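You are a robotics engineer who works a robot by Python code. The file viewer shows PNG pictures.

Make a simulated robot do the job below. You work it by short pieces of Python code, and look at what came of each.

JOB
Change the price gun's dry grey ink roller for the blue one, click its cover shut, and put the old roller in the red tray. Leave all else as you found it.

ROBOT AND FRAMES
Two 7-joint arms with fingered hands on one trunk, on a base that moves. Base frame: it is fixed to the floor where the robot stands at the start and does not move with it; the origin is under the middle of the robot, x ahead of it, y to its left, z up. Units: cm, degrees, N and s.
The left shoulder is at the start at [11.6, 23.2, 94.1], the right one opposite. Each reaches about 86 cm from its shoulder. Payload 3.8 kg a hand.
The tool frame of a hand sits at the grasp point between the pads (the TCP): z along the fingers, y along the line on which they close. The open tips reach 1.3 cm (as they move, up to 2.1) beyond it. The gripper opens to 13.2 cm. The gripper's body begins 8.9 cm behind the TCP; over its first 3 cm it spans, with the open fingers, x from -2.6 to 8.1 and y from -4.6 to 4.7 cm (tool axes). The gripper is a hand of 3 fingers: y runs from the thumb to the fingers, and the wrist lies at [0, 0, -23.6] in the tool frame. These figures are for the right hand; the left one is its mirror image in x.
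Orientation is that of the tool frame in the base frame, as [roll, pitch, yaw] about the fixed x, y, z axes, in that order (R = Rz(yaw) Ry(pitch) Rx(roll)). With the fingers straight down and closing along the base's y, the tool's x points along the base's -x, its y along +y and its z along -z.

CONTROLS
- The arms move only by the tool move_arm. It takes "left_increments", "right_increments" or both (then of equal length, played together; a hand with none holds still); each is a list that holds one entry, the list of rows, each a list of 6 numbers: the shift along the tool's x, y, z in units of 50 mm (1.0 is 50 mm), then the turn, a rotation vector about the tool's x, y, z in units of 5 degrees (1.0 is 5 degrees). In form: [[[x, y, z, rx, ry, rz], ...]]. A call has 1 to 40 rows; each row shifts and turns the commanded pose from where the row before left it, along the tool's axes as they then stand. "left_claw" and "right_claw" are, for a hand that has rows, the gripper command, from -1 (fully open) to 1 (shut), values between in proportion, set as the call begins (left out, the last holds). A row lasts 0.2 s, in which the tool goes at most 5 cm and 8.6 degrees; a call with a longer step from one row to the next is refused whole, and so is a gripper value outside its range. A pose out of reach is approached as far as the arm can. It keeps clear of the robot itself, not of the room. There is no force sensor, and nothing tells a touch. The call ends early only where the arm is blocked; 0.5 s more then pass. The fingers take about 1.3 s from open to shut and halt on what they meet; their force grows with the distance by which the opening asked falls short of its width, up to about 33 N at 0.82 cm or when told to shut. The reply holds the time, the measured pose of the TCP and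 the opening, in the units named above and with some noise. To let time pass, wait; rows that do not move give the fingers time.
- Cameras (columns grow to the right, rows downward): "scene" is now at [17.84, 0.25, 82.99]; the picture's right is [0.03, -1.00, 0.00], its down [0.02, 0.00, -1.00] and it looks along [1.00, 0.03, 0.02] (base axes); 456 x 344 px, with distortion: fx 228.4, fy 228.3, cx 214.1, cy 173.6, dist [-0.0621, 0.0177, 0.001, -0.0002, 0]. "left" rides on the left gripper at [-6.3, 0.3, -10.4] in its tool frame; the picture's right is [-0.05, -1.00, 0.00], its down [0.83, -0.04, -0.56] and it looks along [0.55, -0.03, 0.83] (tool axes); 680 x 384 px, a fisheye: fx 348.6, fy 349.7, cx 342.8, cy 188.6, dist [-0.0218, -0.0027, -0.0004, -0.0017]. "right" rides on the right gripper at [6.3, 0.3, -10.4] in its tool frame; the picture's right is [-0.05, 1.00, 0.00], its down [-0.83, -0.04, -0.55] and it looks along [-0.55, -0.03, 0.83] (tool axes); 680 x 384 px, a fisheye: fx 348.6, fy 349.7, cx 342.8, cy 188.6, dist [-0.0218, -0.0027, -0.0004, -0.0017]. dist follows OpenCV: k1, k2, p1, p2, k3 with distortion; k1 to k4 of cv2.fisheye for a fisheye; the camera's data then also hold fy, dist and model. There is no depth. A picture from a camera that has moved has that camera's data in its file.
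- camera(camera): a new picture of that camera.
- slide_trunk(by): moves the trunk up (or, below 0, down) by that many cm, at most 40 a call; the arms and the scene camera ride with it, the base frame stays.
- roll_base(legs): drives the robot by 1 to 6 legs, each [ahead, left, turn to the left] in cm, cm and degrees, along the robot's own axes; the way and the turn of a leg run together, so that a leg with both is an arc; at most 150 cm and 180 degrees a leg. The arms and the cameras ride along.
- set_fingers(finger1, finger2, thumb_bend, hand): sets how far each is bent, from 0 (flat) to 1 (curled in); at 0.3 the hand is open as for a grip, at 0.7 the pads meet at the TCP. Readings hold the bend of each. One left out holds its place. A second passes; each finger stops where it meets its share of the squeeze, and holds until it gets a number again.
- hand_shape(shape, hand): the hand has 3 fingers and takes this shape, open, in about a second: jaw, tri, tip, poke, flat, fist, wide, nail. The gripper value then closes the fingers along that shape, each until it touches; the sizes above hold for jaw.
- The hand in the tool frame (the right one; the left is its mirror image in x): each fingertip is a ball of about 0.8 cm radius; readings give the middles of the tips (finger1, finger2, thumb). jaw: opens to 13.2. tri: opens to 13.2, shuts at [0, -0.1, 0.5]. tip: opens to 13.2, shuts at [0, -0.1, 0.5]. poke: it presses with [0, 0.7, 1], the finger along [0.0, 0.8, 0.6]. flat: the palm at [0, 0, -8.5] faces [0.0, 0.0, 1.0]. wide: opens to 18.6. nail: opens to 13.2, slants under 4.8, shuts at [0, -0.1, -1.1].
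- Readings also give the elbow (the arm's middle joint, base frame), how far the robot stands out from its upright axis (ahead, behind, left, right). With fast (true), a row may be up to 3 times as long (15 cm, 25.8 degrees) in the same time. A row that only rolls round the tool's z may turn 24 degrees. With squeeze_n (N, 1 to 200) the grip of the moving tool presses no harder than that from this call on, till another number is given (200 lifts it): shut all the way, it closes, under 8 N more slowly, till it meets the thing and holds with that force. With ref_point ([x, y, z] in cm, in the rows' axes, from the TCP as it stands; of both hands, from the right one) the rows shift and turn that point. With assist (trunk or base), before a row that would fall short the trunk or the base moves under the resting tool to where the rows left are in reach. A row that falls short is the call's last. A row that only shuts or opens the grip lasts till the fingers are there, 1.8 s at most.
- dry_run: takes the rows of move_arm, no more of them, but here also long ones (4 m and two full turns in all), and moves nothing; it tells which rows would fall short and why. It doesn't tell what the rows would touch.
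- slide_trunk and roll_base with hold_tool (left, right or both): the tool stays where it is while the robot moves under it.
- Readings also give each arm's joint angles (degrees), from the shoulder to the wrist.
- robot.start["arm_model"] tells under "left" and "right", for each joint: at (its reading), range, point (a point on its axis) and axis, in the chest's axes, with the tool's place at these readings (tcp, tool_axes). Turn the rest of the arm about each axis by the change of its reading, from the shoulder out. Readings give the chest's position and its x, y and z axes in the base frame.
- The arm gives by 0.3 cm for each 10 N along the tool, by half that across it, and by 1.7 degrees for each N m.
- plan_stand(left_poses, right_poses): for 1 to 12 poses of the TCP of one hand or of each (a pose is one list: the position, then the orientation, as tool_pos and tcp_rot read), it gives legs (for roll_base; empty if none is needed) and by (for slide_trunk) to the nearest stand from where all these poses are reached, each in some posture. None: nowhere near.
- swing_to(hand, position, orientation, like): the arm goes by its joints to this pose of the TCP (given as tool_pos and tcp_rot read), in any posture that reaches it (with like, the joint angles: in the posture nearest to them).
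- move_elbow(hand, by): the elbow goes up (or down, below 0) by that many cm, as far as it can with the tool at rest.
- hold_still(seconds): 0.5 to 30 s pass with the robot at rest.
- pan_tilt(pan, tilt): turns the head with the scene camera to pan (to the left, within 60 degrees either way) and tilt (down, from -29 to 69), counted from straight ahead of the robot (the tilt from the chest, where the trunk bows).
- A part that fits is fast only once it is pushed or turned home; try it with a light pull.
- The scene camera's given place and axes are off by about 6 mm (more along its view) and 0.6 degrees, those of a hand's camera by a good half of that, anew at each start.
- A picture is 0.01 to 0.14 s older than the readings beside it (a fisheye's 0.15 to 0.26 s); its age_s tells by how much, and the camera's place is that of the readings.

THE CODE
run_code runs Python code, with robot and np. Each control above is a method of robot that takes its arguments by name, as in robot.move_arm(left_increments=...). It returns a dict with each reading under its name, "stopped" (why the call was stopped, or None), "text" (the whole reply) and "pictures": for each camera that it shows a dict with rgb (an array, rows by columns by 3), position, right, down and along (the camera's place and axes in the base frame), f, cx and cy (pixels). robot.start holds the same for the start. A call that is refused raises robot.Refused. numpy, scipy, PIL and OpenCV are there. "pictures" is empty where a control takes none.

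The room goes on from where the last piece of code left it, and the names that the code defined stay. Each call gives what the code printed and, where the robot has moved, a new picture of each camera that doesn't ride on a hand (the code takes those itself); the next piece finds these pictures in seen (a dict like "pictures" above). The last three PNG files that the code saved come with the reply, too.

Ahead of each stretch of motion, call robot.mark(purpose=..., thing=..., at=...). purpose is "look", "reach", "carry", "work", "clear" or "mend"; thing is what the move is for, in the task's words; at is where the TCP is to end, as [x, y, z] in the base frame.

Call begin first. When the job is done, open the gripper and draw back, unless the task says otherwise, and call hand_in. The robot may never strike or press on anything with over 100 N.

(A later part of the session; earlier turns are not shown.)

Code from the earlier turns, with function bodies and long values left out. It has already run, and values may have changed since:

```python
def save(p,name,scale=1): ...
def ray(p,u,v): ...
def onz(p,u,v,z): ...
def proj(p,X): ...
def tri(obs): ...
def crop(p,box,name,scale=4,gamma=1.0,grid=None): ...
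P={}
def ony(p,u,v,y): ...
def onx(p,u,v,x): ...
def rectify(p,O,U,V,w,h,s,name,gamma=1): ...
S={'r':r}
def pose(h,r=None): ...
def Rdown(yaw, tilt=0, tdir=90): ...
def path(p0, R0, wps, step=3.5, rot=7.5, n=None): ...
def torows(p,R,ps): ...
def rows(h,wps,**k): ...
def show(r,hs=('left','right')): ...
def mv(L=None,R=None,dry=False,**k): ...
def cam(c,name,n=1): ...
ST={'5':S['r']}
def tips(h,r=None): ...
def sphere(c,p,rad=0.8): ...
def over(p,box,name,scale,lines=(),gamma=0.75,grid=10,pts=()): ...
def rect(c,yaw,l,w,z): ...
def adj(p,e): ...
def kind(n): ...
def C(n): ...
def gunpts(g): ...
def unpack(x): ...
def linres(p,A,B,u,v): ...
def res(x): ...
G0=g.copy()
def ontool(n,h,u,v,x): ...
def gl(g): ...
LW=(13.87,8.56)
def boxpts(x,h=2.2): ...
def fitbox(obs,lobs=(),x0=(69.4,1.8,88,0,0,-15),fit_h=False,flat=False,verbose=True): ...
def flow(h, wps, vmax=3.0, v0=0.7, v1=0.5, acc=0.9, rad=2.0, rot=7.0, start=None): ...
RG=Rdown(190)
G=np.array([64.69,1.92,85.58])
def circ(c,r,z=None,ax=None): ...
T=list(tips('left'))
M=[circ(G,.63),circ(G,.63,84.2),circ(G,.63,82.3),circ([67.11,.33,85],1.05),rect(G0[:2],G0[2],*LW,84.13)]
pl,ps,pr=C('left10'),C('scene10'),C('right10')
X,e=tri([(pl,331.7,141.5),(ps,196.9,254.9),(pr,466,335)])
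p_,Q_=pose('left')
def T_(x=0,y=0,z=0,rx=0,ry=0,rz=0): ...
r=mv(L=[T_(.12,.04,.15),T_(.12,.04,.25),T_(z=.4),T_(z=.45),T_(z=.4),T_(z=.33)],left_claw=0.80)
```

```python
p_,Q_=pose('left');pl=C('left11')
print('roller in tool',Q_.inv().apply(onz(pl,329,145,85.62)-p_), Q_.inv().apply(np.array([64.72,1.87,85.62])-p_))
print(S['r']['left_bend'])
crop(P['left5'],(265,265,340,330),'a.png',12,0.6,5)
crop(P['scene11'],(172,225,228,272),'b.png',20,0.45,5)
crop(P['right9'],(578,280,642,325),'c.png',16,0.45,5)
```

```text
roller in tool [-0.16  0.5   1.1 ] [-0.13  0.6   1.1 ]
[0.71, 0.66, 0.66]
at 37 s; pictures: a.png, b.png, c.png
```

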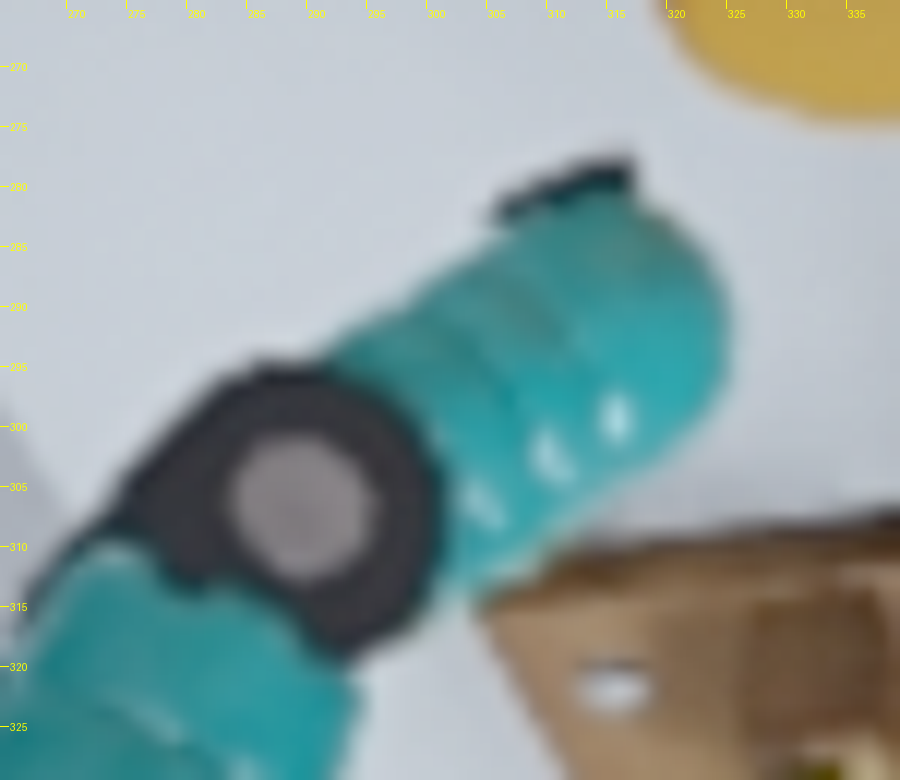

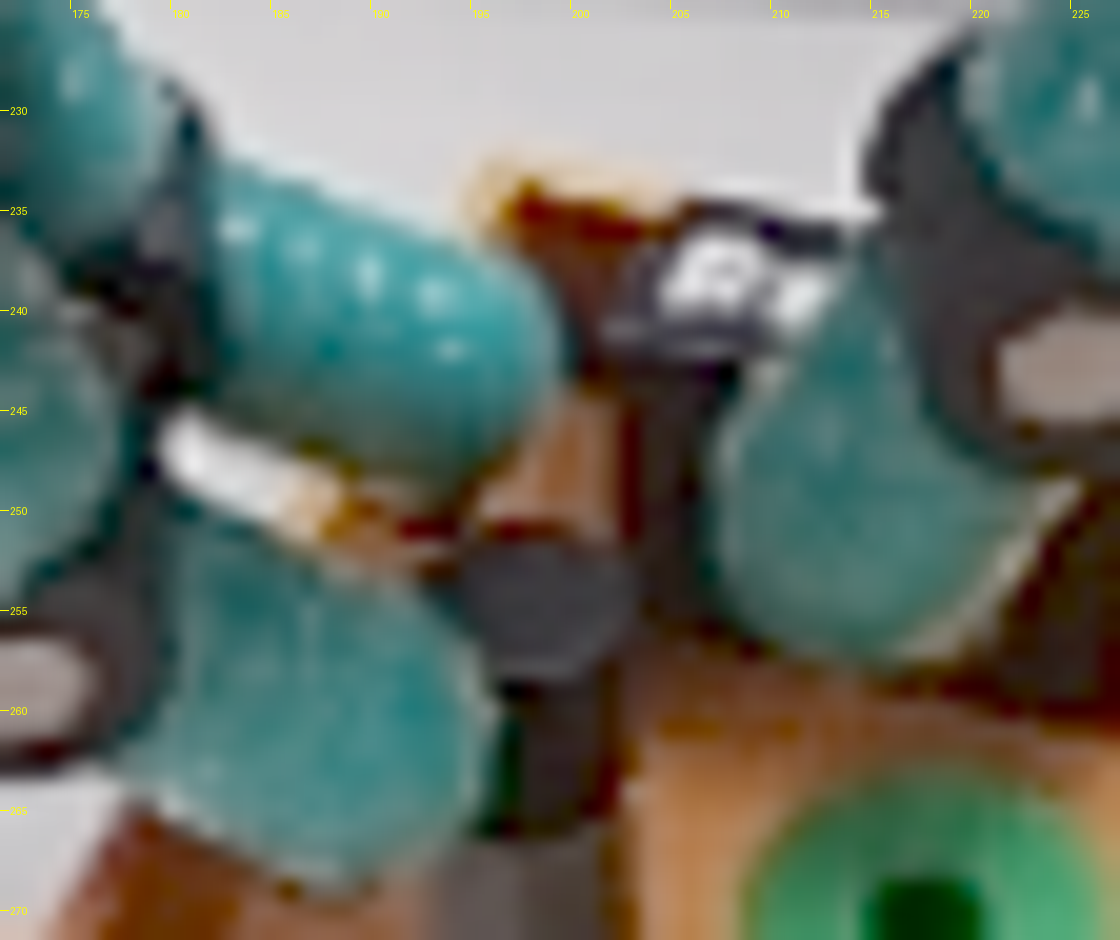

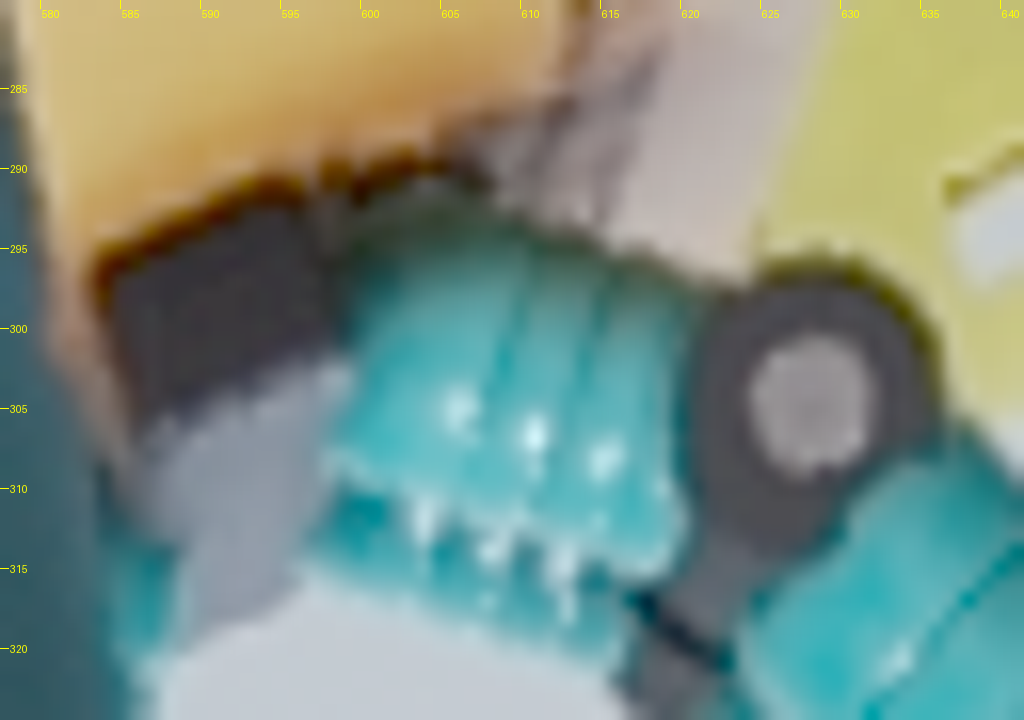

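```python
robot.mark(purpose='mend',thing='grey ink roller',at=[64.95,1.9,87.4])
r=mv(L=[T_(z=-.7),T_(z=-.7),T_(0,.08,-.4),T_()]);print(r['left_fingertips'],r['left_bend'])
ST['12']=r
for c in ['left','right','scene']: p=cam(c,c+'12',3)
crop(P['left12'],(255,70,425,220),'a.png',7,0.5,10)
crop(P['right12'],(410,290,490,384),'b.png',9,0.5,10)
crop(P['scene12'],(150,215,240,300),'c.png',11,0.5,10)
```

```text
t 38.1 stopped None
left [65.14, 1.9, 87.64] [179.9, 0.0, -79.9] w 1.43 q [96.7, 38.6, -91.1, 102.4, -90.1, 71.8, 4.6] elb [37.13, -3.76, 120.53]
[[-1.24, 1.68, 0.7], [1.27, 1.57, 0.53], [-0.02, -1.64, 0.39]] [0.65, 0.66, 0.66]
at 38 s; pictures: scene, a.png, b.png, c.png
```

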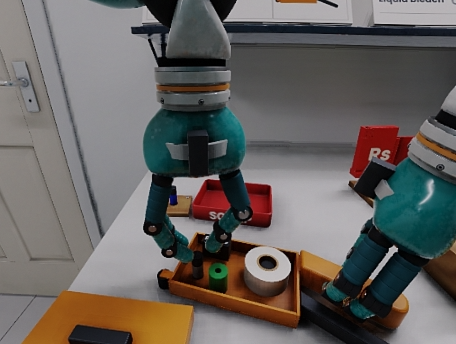

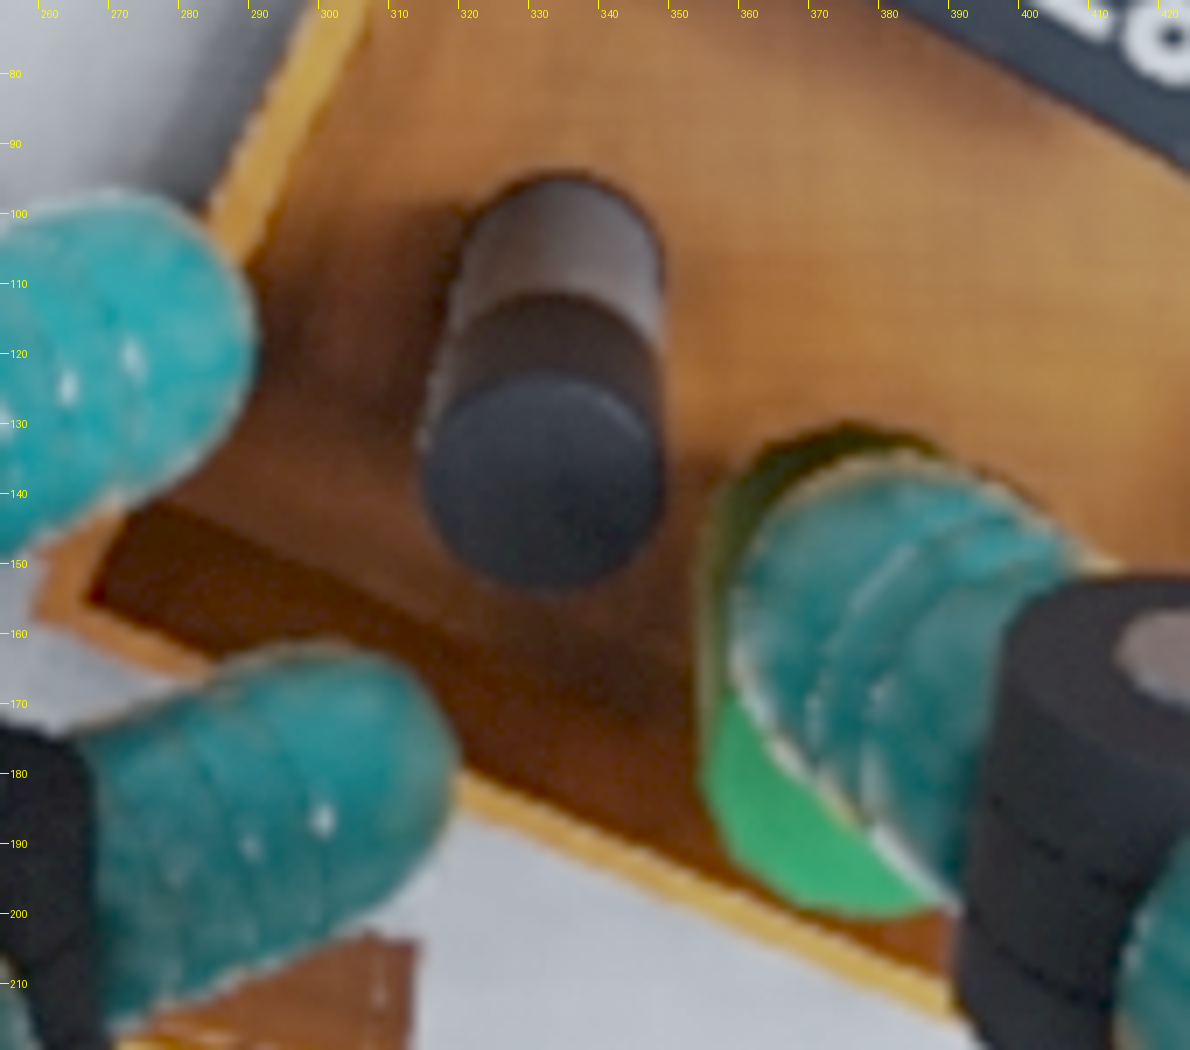

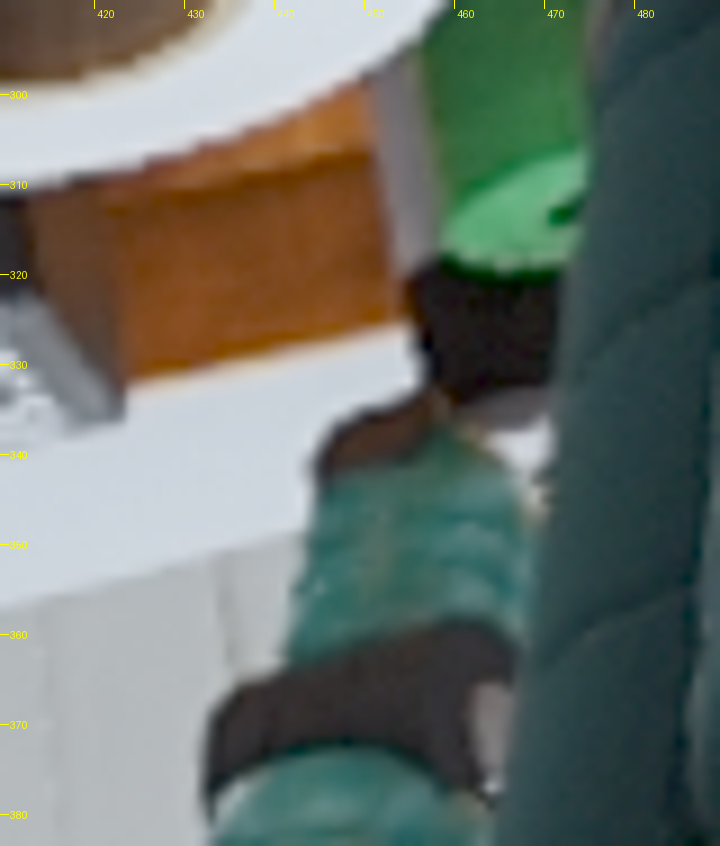

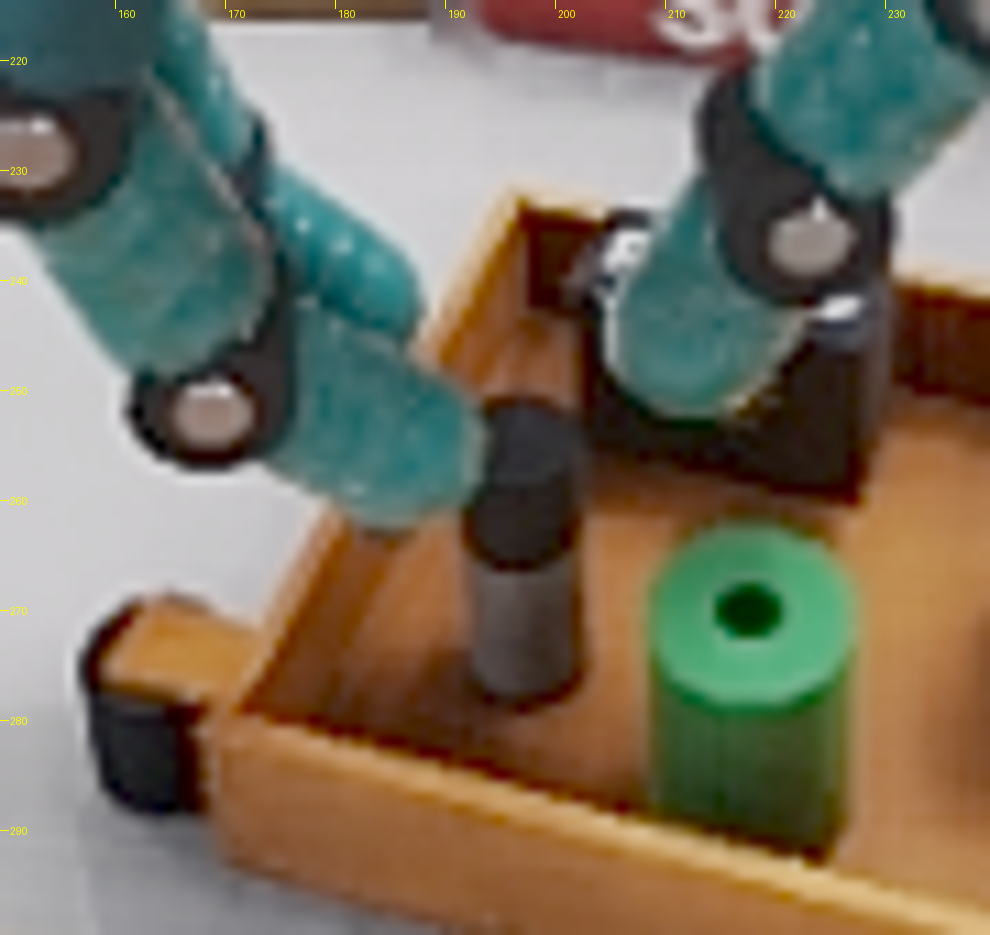

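```python
r=robot.hold_still(seconds=0.5);S['r']=r;show(r);print(r['left_fingertips'],r['left_bend'])
ST['12']=r
for c in ['left','right','scene']: p=cam(c,c+'12',3)
crop(P['left12'],(255,70,425,220),'a.png',7,0.5,10)
crop(P['scene12'],(150,215,240,300),'c.png',11,0.5,10)
```

```text
t 38.6 stopped None
left [65.14, 1.92, 87.68] [179.9, 0.0, -79.9] w 1.43 q [96.7, 38.6, -91.1, 102.3, -90.0, 71.8, 4.6] elb [37.13, -3.76, 120.53]
right [81.21, -0.15, 84.36] [-179.8, 13.9, -35.6] w 2.56 q [82.7, 61.5, -89.8, 121.9, 70.7, -57.6, -62.6] elb [112.33, -12.02, 118.07]
[[-1.25, 1.48, 0.61], [1.27, 1.57, 0.53], [-0.02, -1.64, 0.39]] [0.66, 0.66, 0.66]
at 39 s; pictures: scene, a.png, c.png
```

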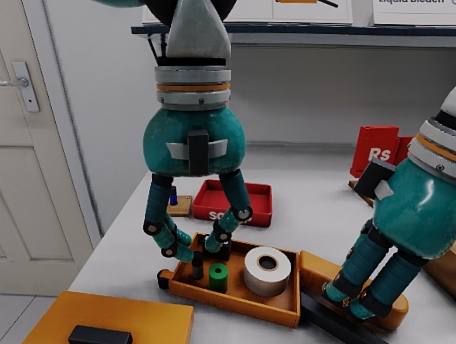

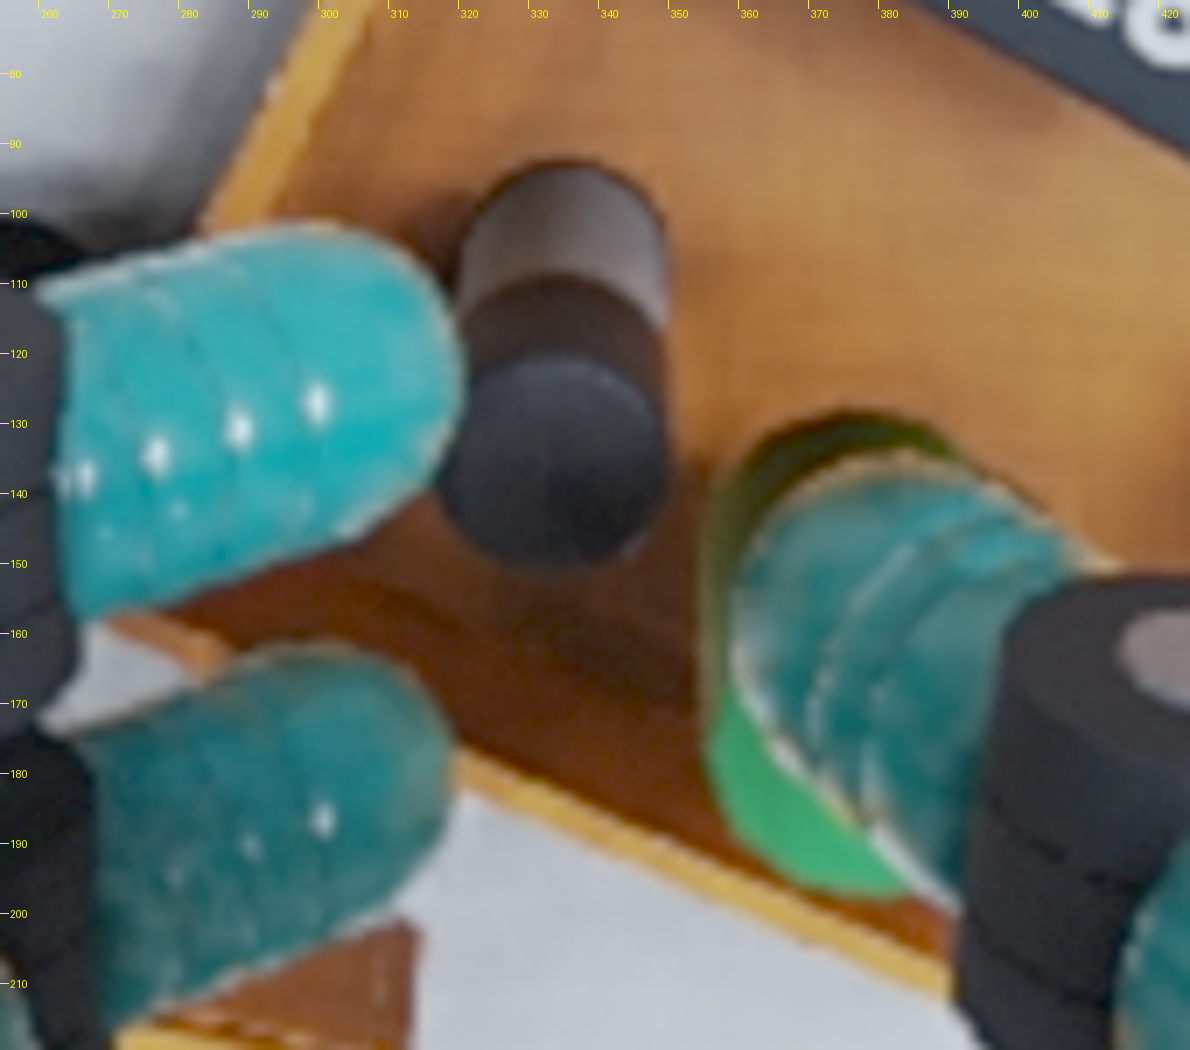

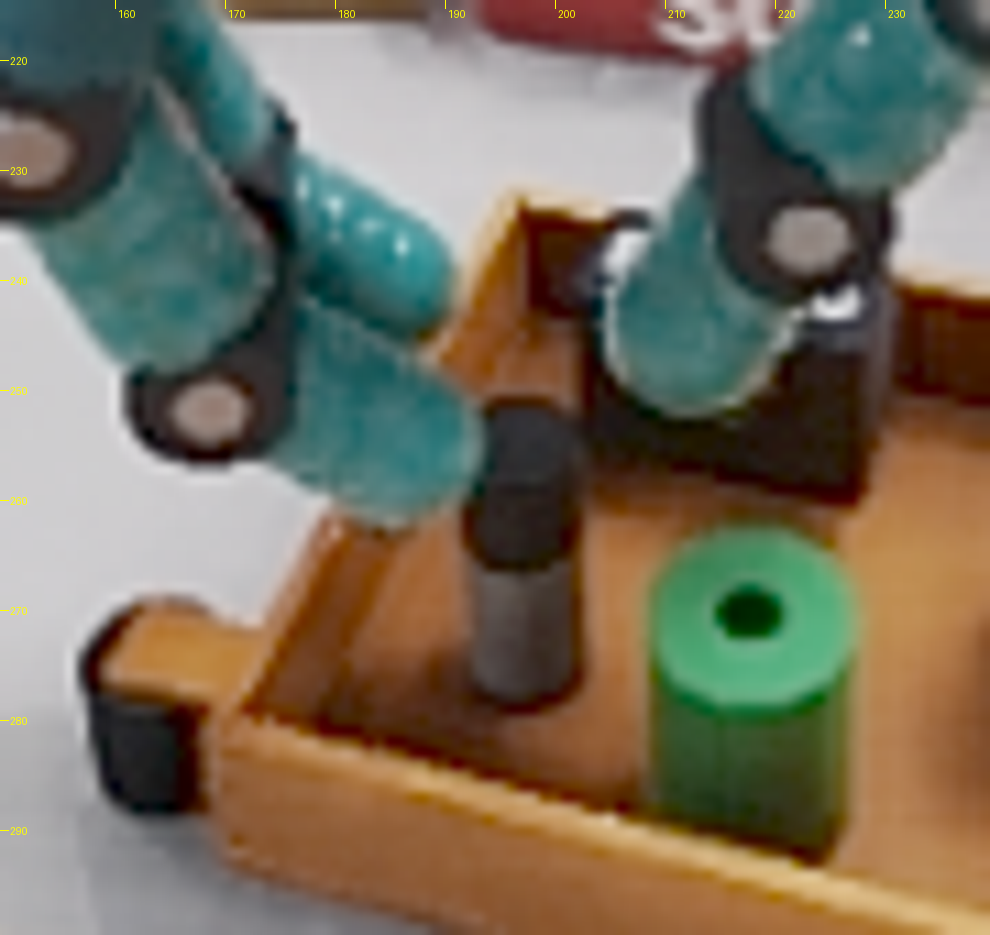

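```python
p5,Q5=pose('right',ST['5'])
X,e=tri([(C('left5'),317,278.5),(C('scene5'),358,256.7)]);c1=Q5.inv().apply(X-p5);print('corner1',c1,e)
Xb,e=tri([(C('left5'),313.7,293),(C('scene5'),368.7,253.7)]);print('ball',Q5.inv().apply(Xb-p5),e)
o,d=ray(C('scene5'),368,264.3);o=Q5.inv().apply(o-p5);d=Q5.inv().apply(d)
for x in (-0.8,-0.6,-0.4,-0.2): print(o+d*(x-o[0])/d[0])
p_,Q_=pose('left');pl=C('left12')
print('roller in tool',Q_.inv().apply(onz(pl,332.6,135.8,85.62)-p_), Q_.inv().apply(np.array([64.72,1.87,85.62])-p_))
print('f1',ontool('left12','left',299,124,-1.2),'f2',ontool('left12','left',299.5,182,1.2),'th',ontool('left12','left',381,158,0))
```

```text
corner1 [-1.41  2.71  1.43] [0.06, 0.06]
ball [-1.04  2.66  0.55] [0.07, 0.07]
[-0.8   3.66  0.87]
[-0.6   3.12  1.25]
[-0.4   2.59  1.63]
[-0.2   2.05  2.01]
roller in tool [-0.06  0.51  2.06] [-0.02  0.42  2.06]
f1 [-1.2   1.64  0.49] f2 [1.2  1.68 0.59] th [ 0.   -1.26  0.5 ]
at 39 s; pictures: none, as the robot has not moved
```

```python
robot.mark(purpose='reach',thing='grey ink roller',at=[65.1,1.93,85.65])
r=mv(L=[T_(-.05,0,.1),T_(z=.3),T_(z=.4),T_(z=.4),T_(z=.4),T_(z=.3)],left_claw=0.70);print(r['left_fingertips'],r['left_bend'])
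def snap(k,lb=(255,70,425,220),sb=(150,215,240,300),rb=(410,290,490,384)):
    ST[k]=S['r']
    for c in ['left','right','scene']: cam(c,c+k,3)
    for c,b,nm in (('left',lb,'a.png'),('right',rb,'b.png'),('scene',sb,'c.png')):
        if b: crop(P[c+k],b,nm,max(2,int(1050/max(b[2]-b[0],b[3]-b[1]))),0.55,10 if b[2]-b[0]<300 else 20)
snap('13')
```

```text
t 40.2 stopped None
left [65.15, 1.76, 85.62] [179.9, -0.1, -79.9] w 1.97 q [94.9, 37.3, -92.2, 101.3, -92.0, 70.5, 4.9] elb [37.46, -3.8, 119.14]
[[-1.21, 1.8, 0.62], [1.19, 1.84, 0.49], [-0.01, -1.93, 0.46]] [0.64, 0.64, 0.64]
at 40 s; pictures: scene, a.png, b.png, c.png
```

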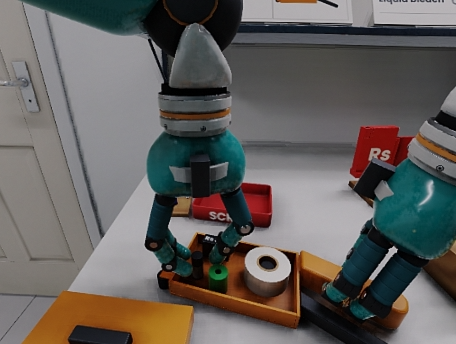

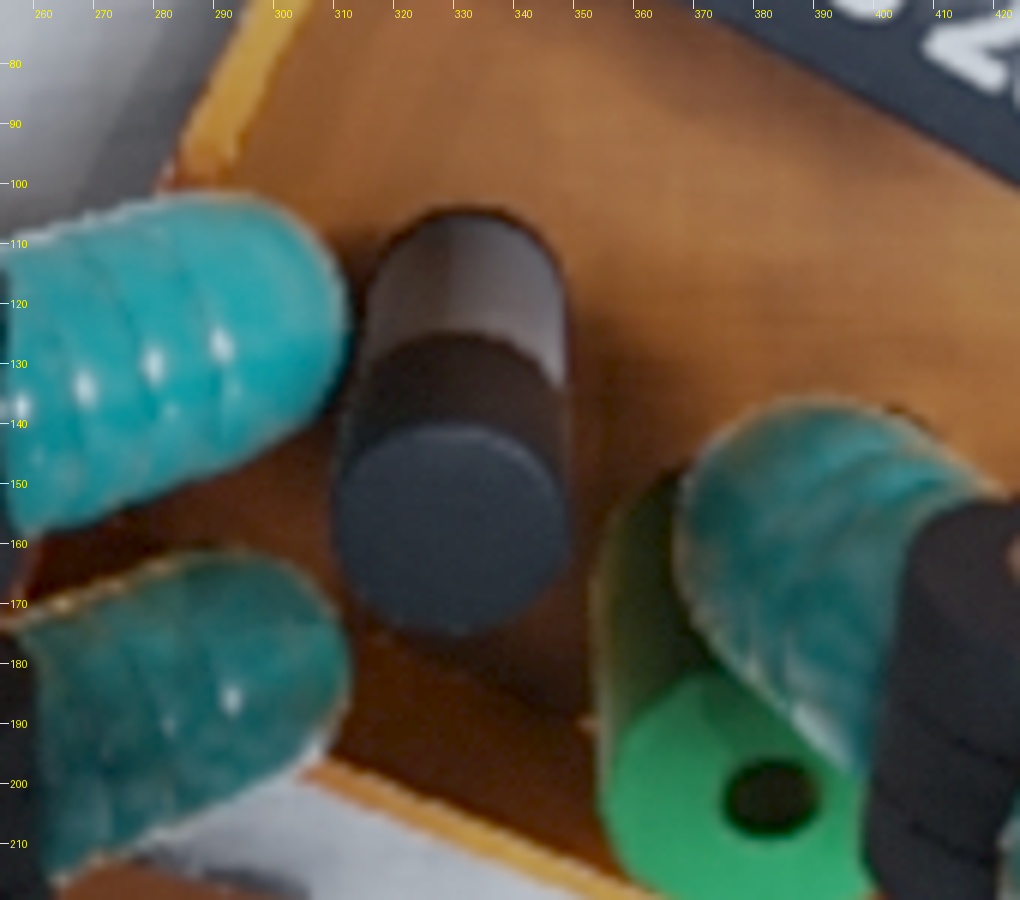

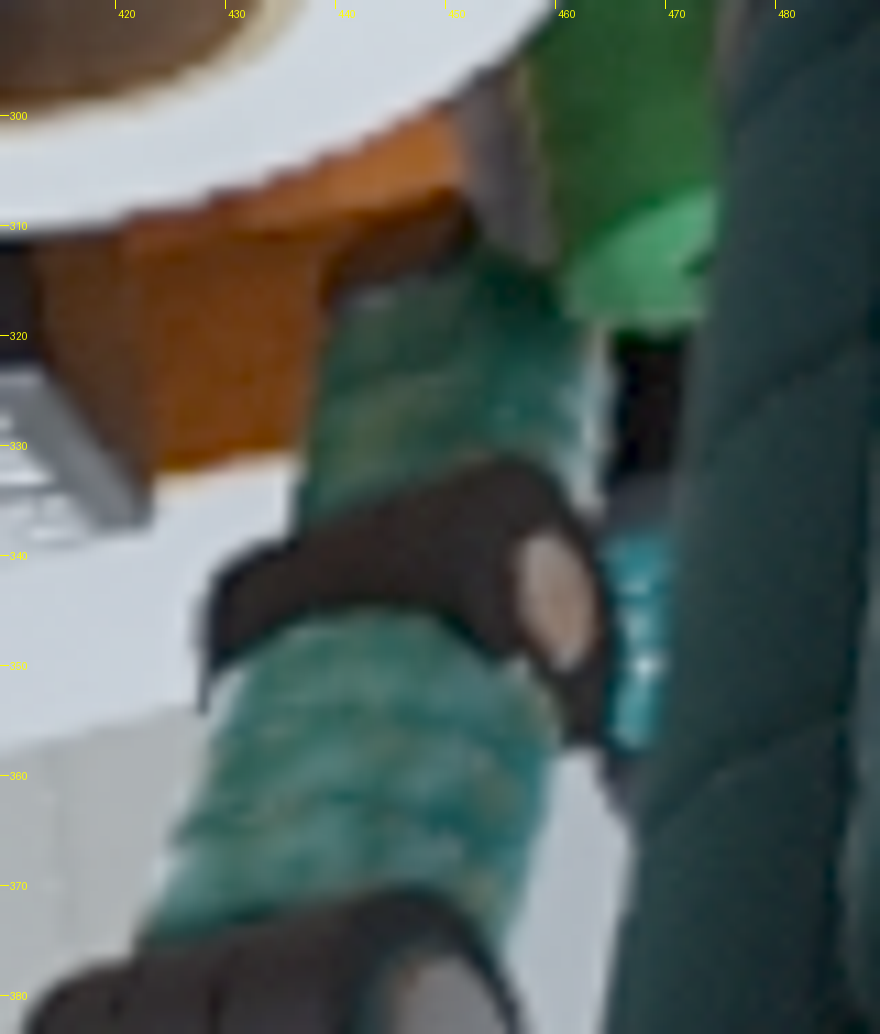

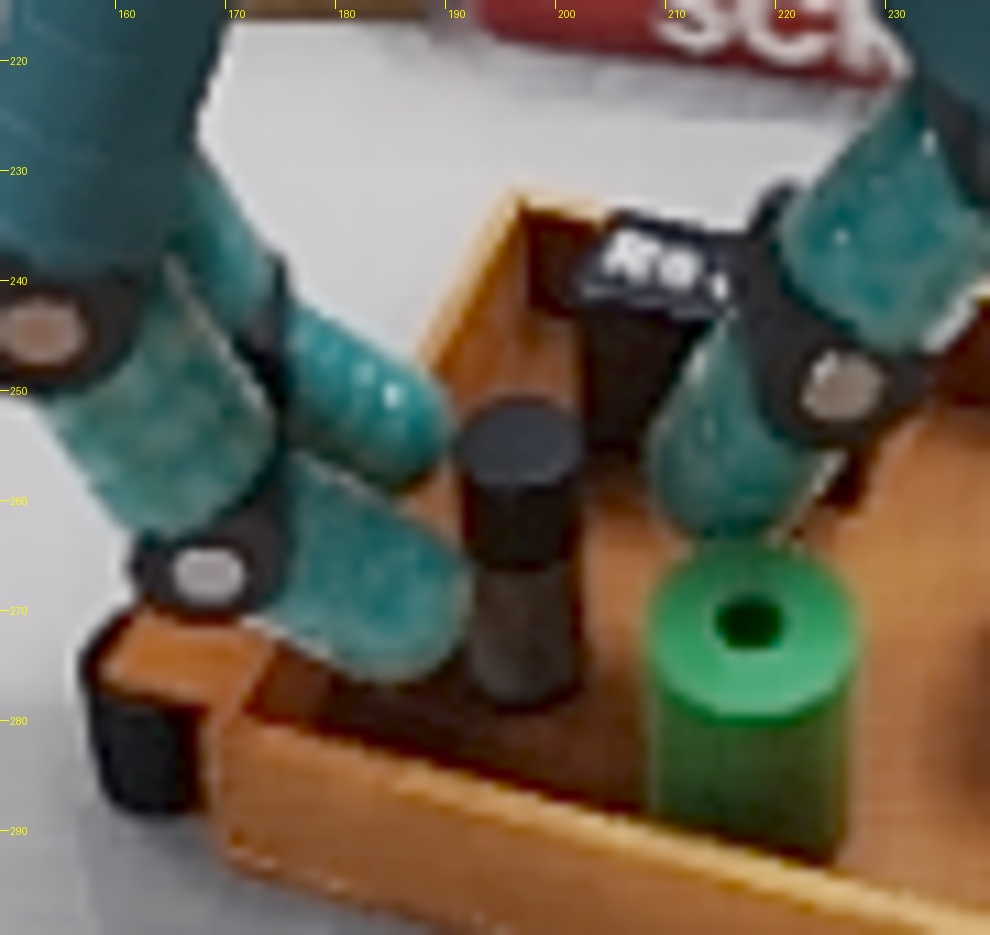

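```python
p_,Q_=pose('left');pl=C('left13')
t=Q_.inv().apply(onz(pl,329.6,157.5,85.62)-p_);print('roller in tool',t)
robot.mark(purpose='reach',thing='grey ink roller',at=[65.0,1.9,85.6])
r=mv(L=[T_(float(np.clip(t[0],-.15,.15)),.1,0),T_(),T_(),T_(),T_()],left_claw=1,squeeze_n=14);print(r['left_fingertips'],r['left_bend'])
snap('14')
```

```text
roller in tool [-0.12  0.45  0.  ]
t 41.6 stopped None
left [65.04, 1.91, 85.62] [179.9, -0.1, -79.9] w 0.54 q [94.8, 37.6, -92.2, 101.3, -92.0, 70.5, 4.6] elb [37.51, -3.74, 119.31]
[[-1.13, 0.93, 0.53], [1.2, 0.7, 0.36], [-0.03, -1.1, 0.25]] [0.69, 0.71, 0.68]
at 42 s; pictures: scene, a.png, b.png, c.png
```

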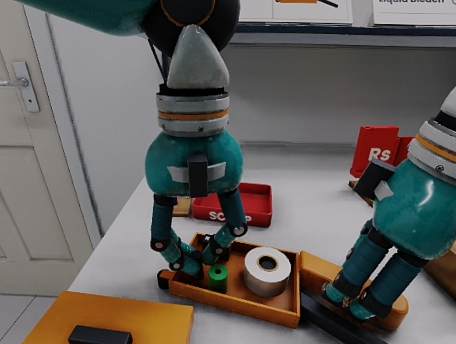

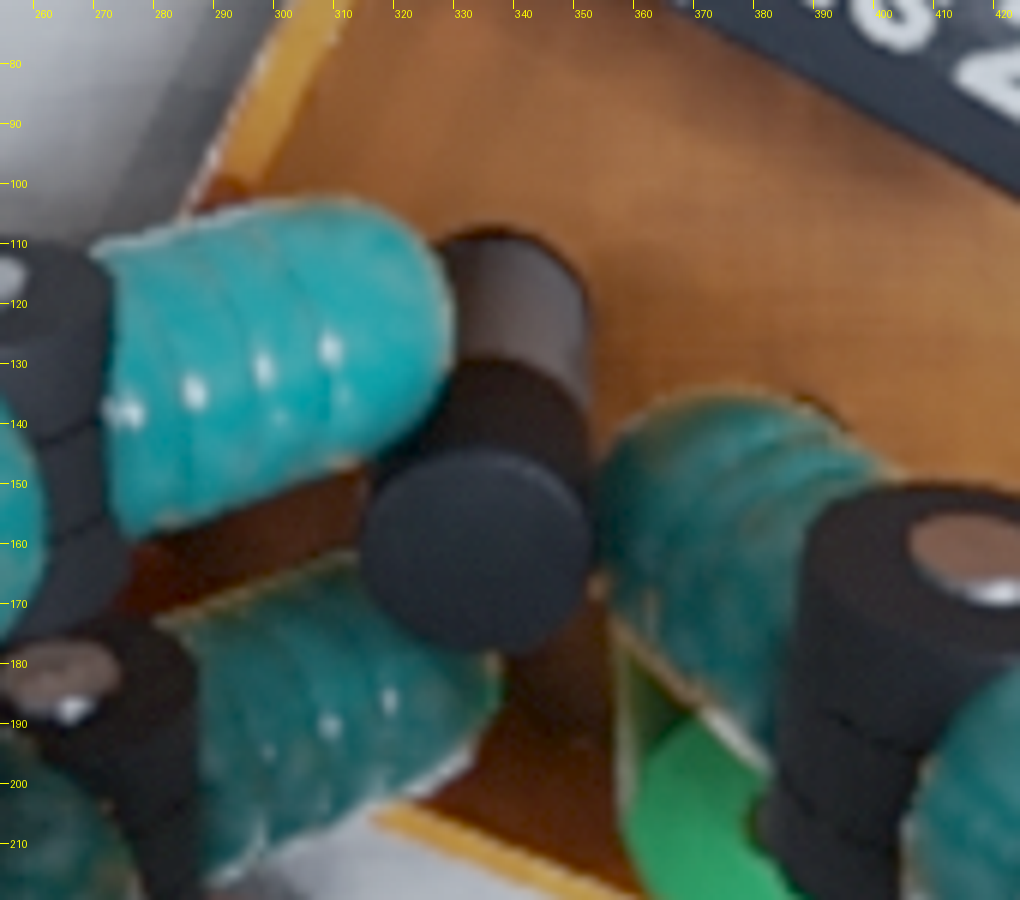

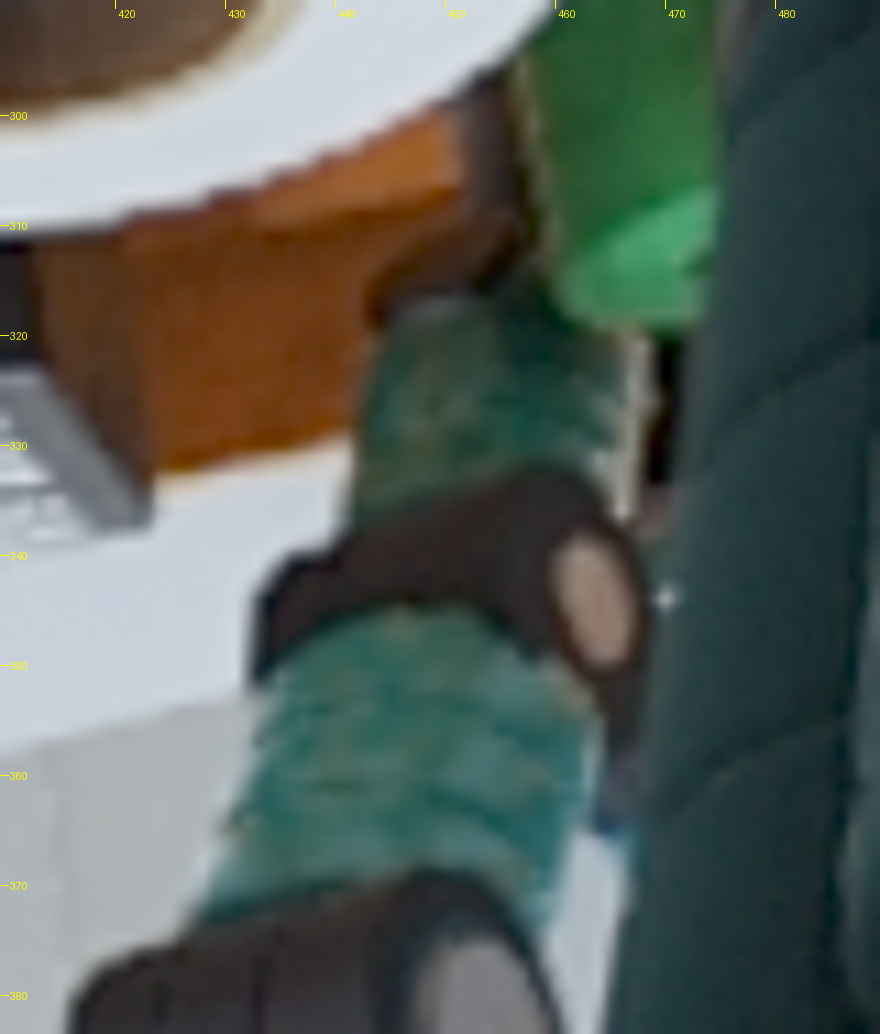

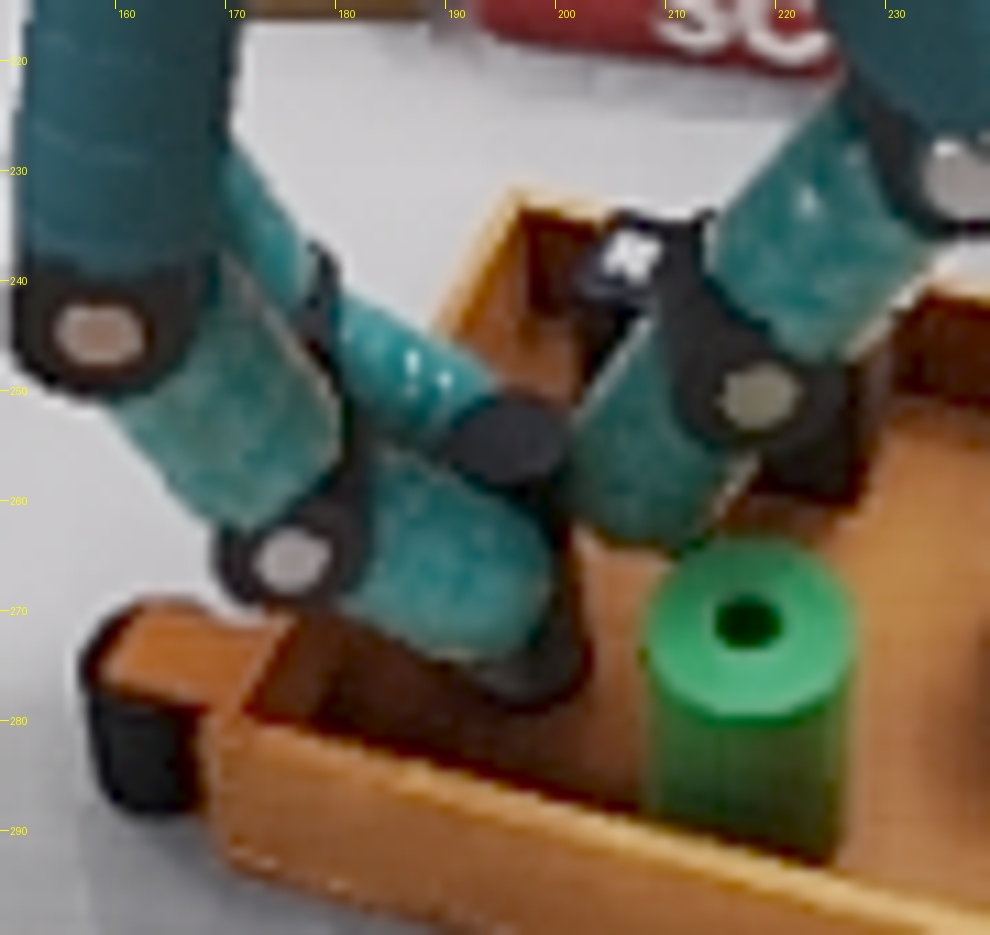

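```python
GRIP_OLD=pose('left')
robot.mark(purpose='work',thing='grey ink roller',at=[65.0,1.9,89.6])
r=mv(L=[T_(z=-.25),T_(z=-.3),T_(z=-.35),T_(z=-.4),T_(z=-.5),T_(z=-.6),T_(z=-.8),T_(z=-.8)]);print(r['left_fingertips'],r['left_bend'])
snap('15',lb=(255,40,425,220),sb=(150,200,240,300))
```

```text
t 43.7 stopped None
left [65.05, 2.06, 89.68] [179.9, 0.0, -79.9] w 0.39 q [99.1, 39.9, -90.6, 103.2, -87.5, 72.8, 4.2] elb [36.93, -3.72, 122.04]
[[-1.13, 0.93, 0.53], [1.22, 0.63, 0.42], [-0.05, -0.98, 0.43]] [0.69, 0.71, 0.68]
at 44 s; pictures: scene, a.png, b.png, c.png
```

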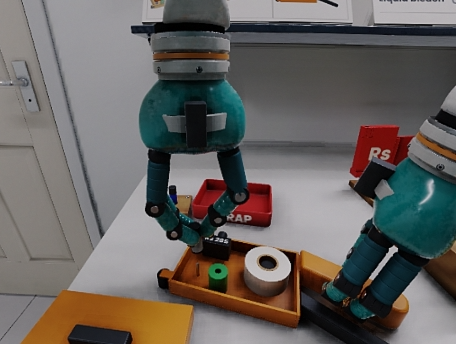

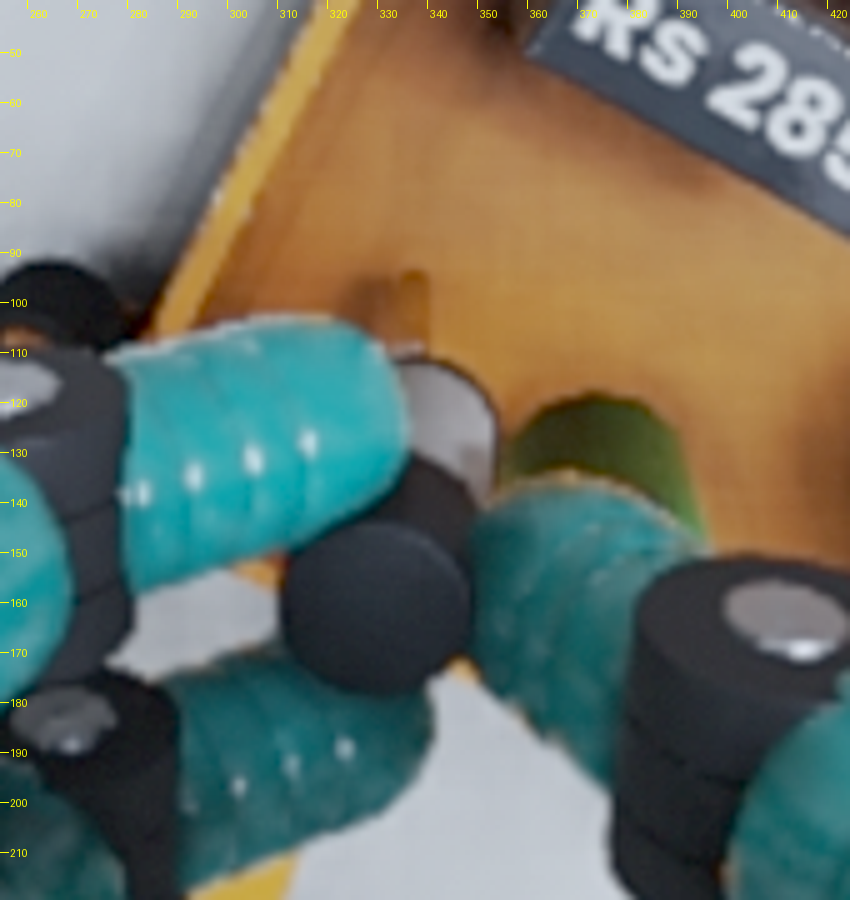

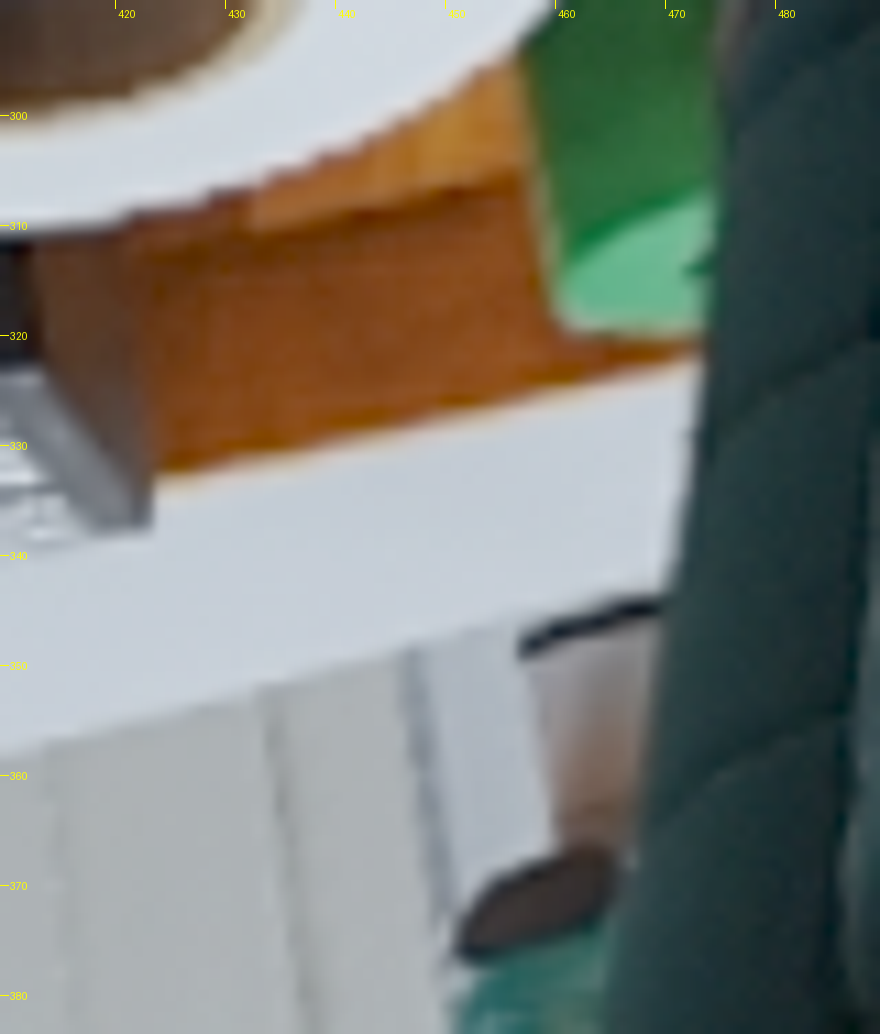

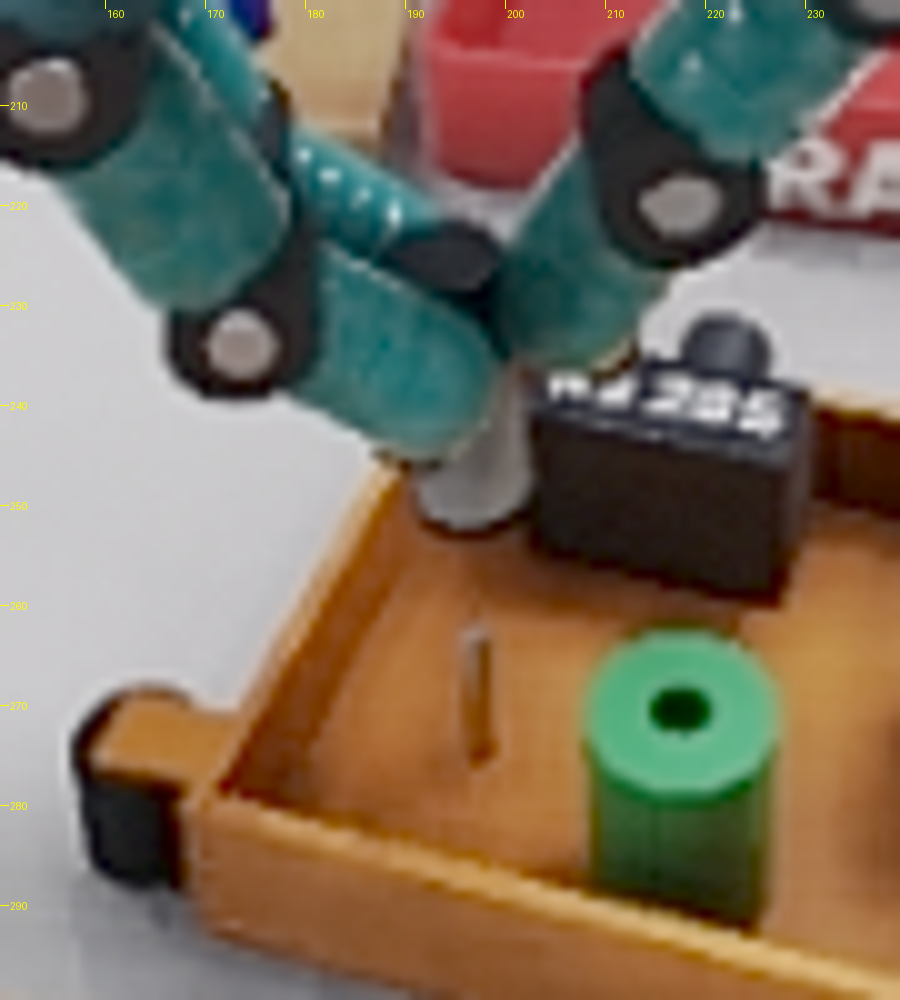

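```python
ps,pl=C('scene15'),C('left15')
print('pin base',tri([(ps,197.7,275.2),(pl,337.3,96.5)]),'pin top',tri([(ps,197.2,262.4),(pl,336.7,110)]))
tp=np.array([68.8,17.0,85.8])
robot.mark(purpose='carry',thing='grey ink roller',at=list(tp))
Lr=flow('left',[([65.6,4.5,90.3],RG),([68.8,17,90.3],RG),(tp,RG)],vmax=2.8,v0=1.0,v1=0.35,acc=0.7,rad=2.5)
mv(L=Lr,dry=True)
r=mv(L=Lr);print(r['left_fingertips'])
snap('16',lb=(150,0,550,384),sb=(145,150,285,240),rb=(230,270,400,384))
```

```text
pin base (array([64.75,  1.85, 82.21]), [0.04, 0.04]) pin top (array([64.75,  1.88, 84.34]), [0.03, 0.03])
every row is in reach
left fingertips at the last pose, as now bent (base frame): [[67.5, 17.9, 85.3], [68.3, 15.6, 85.4], [69.7, 17.0, 85.4]]
t 46.3 stopped None
left [68.73, 16.86, 85.67] [179.9, -0.1, -79.9] w 0.39 q [95.0, 18.1, -88.5, 49.8, -82.9, 75.7, -28.5] elb [47.94, -3.15, 116.31]
[[-1.18, 0.89, 0.54], [1.22, 0.63, 0.42], [-0.05, -0.98, 0.43]]
at 46 s; pictures: scene, a.png, b.png, c.png
```

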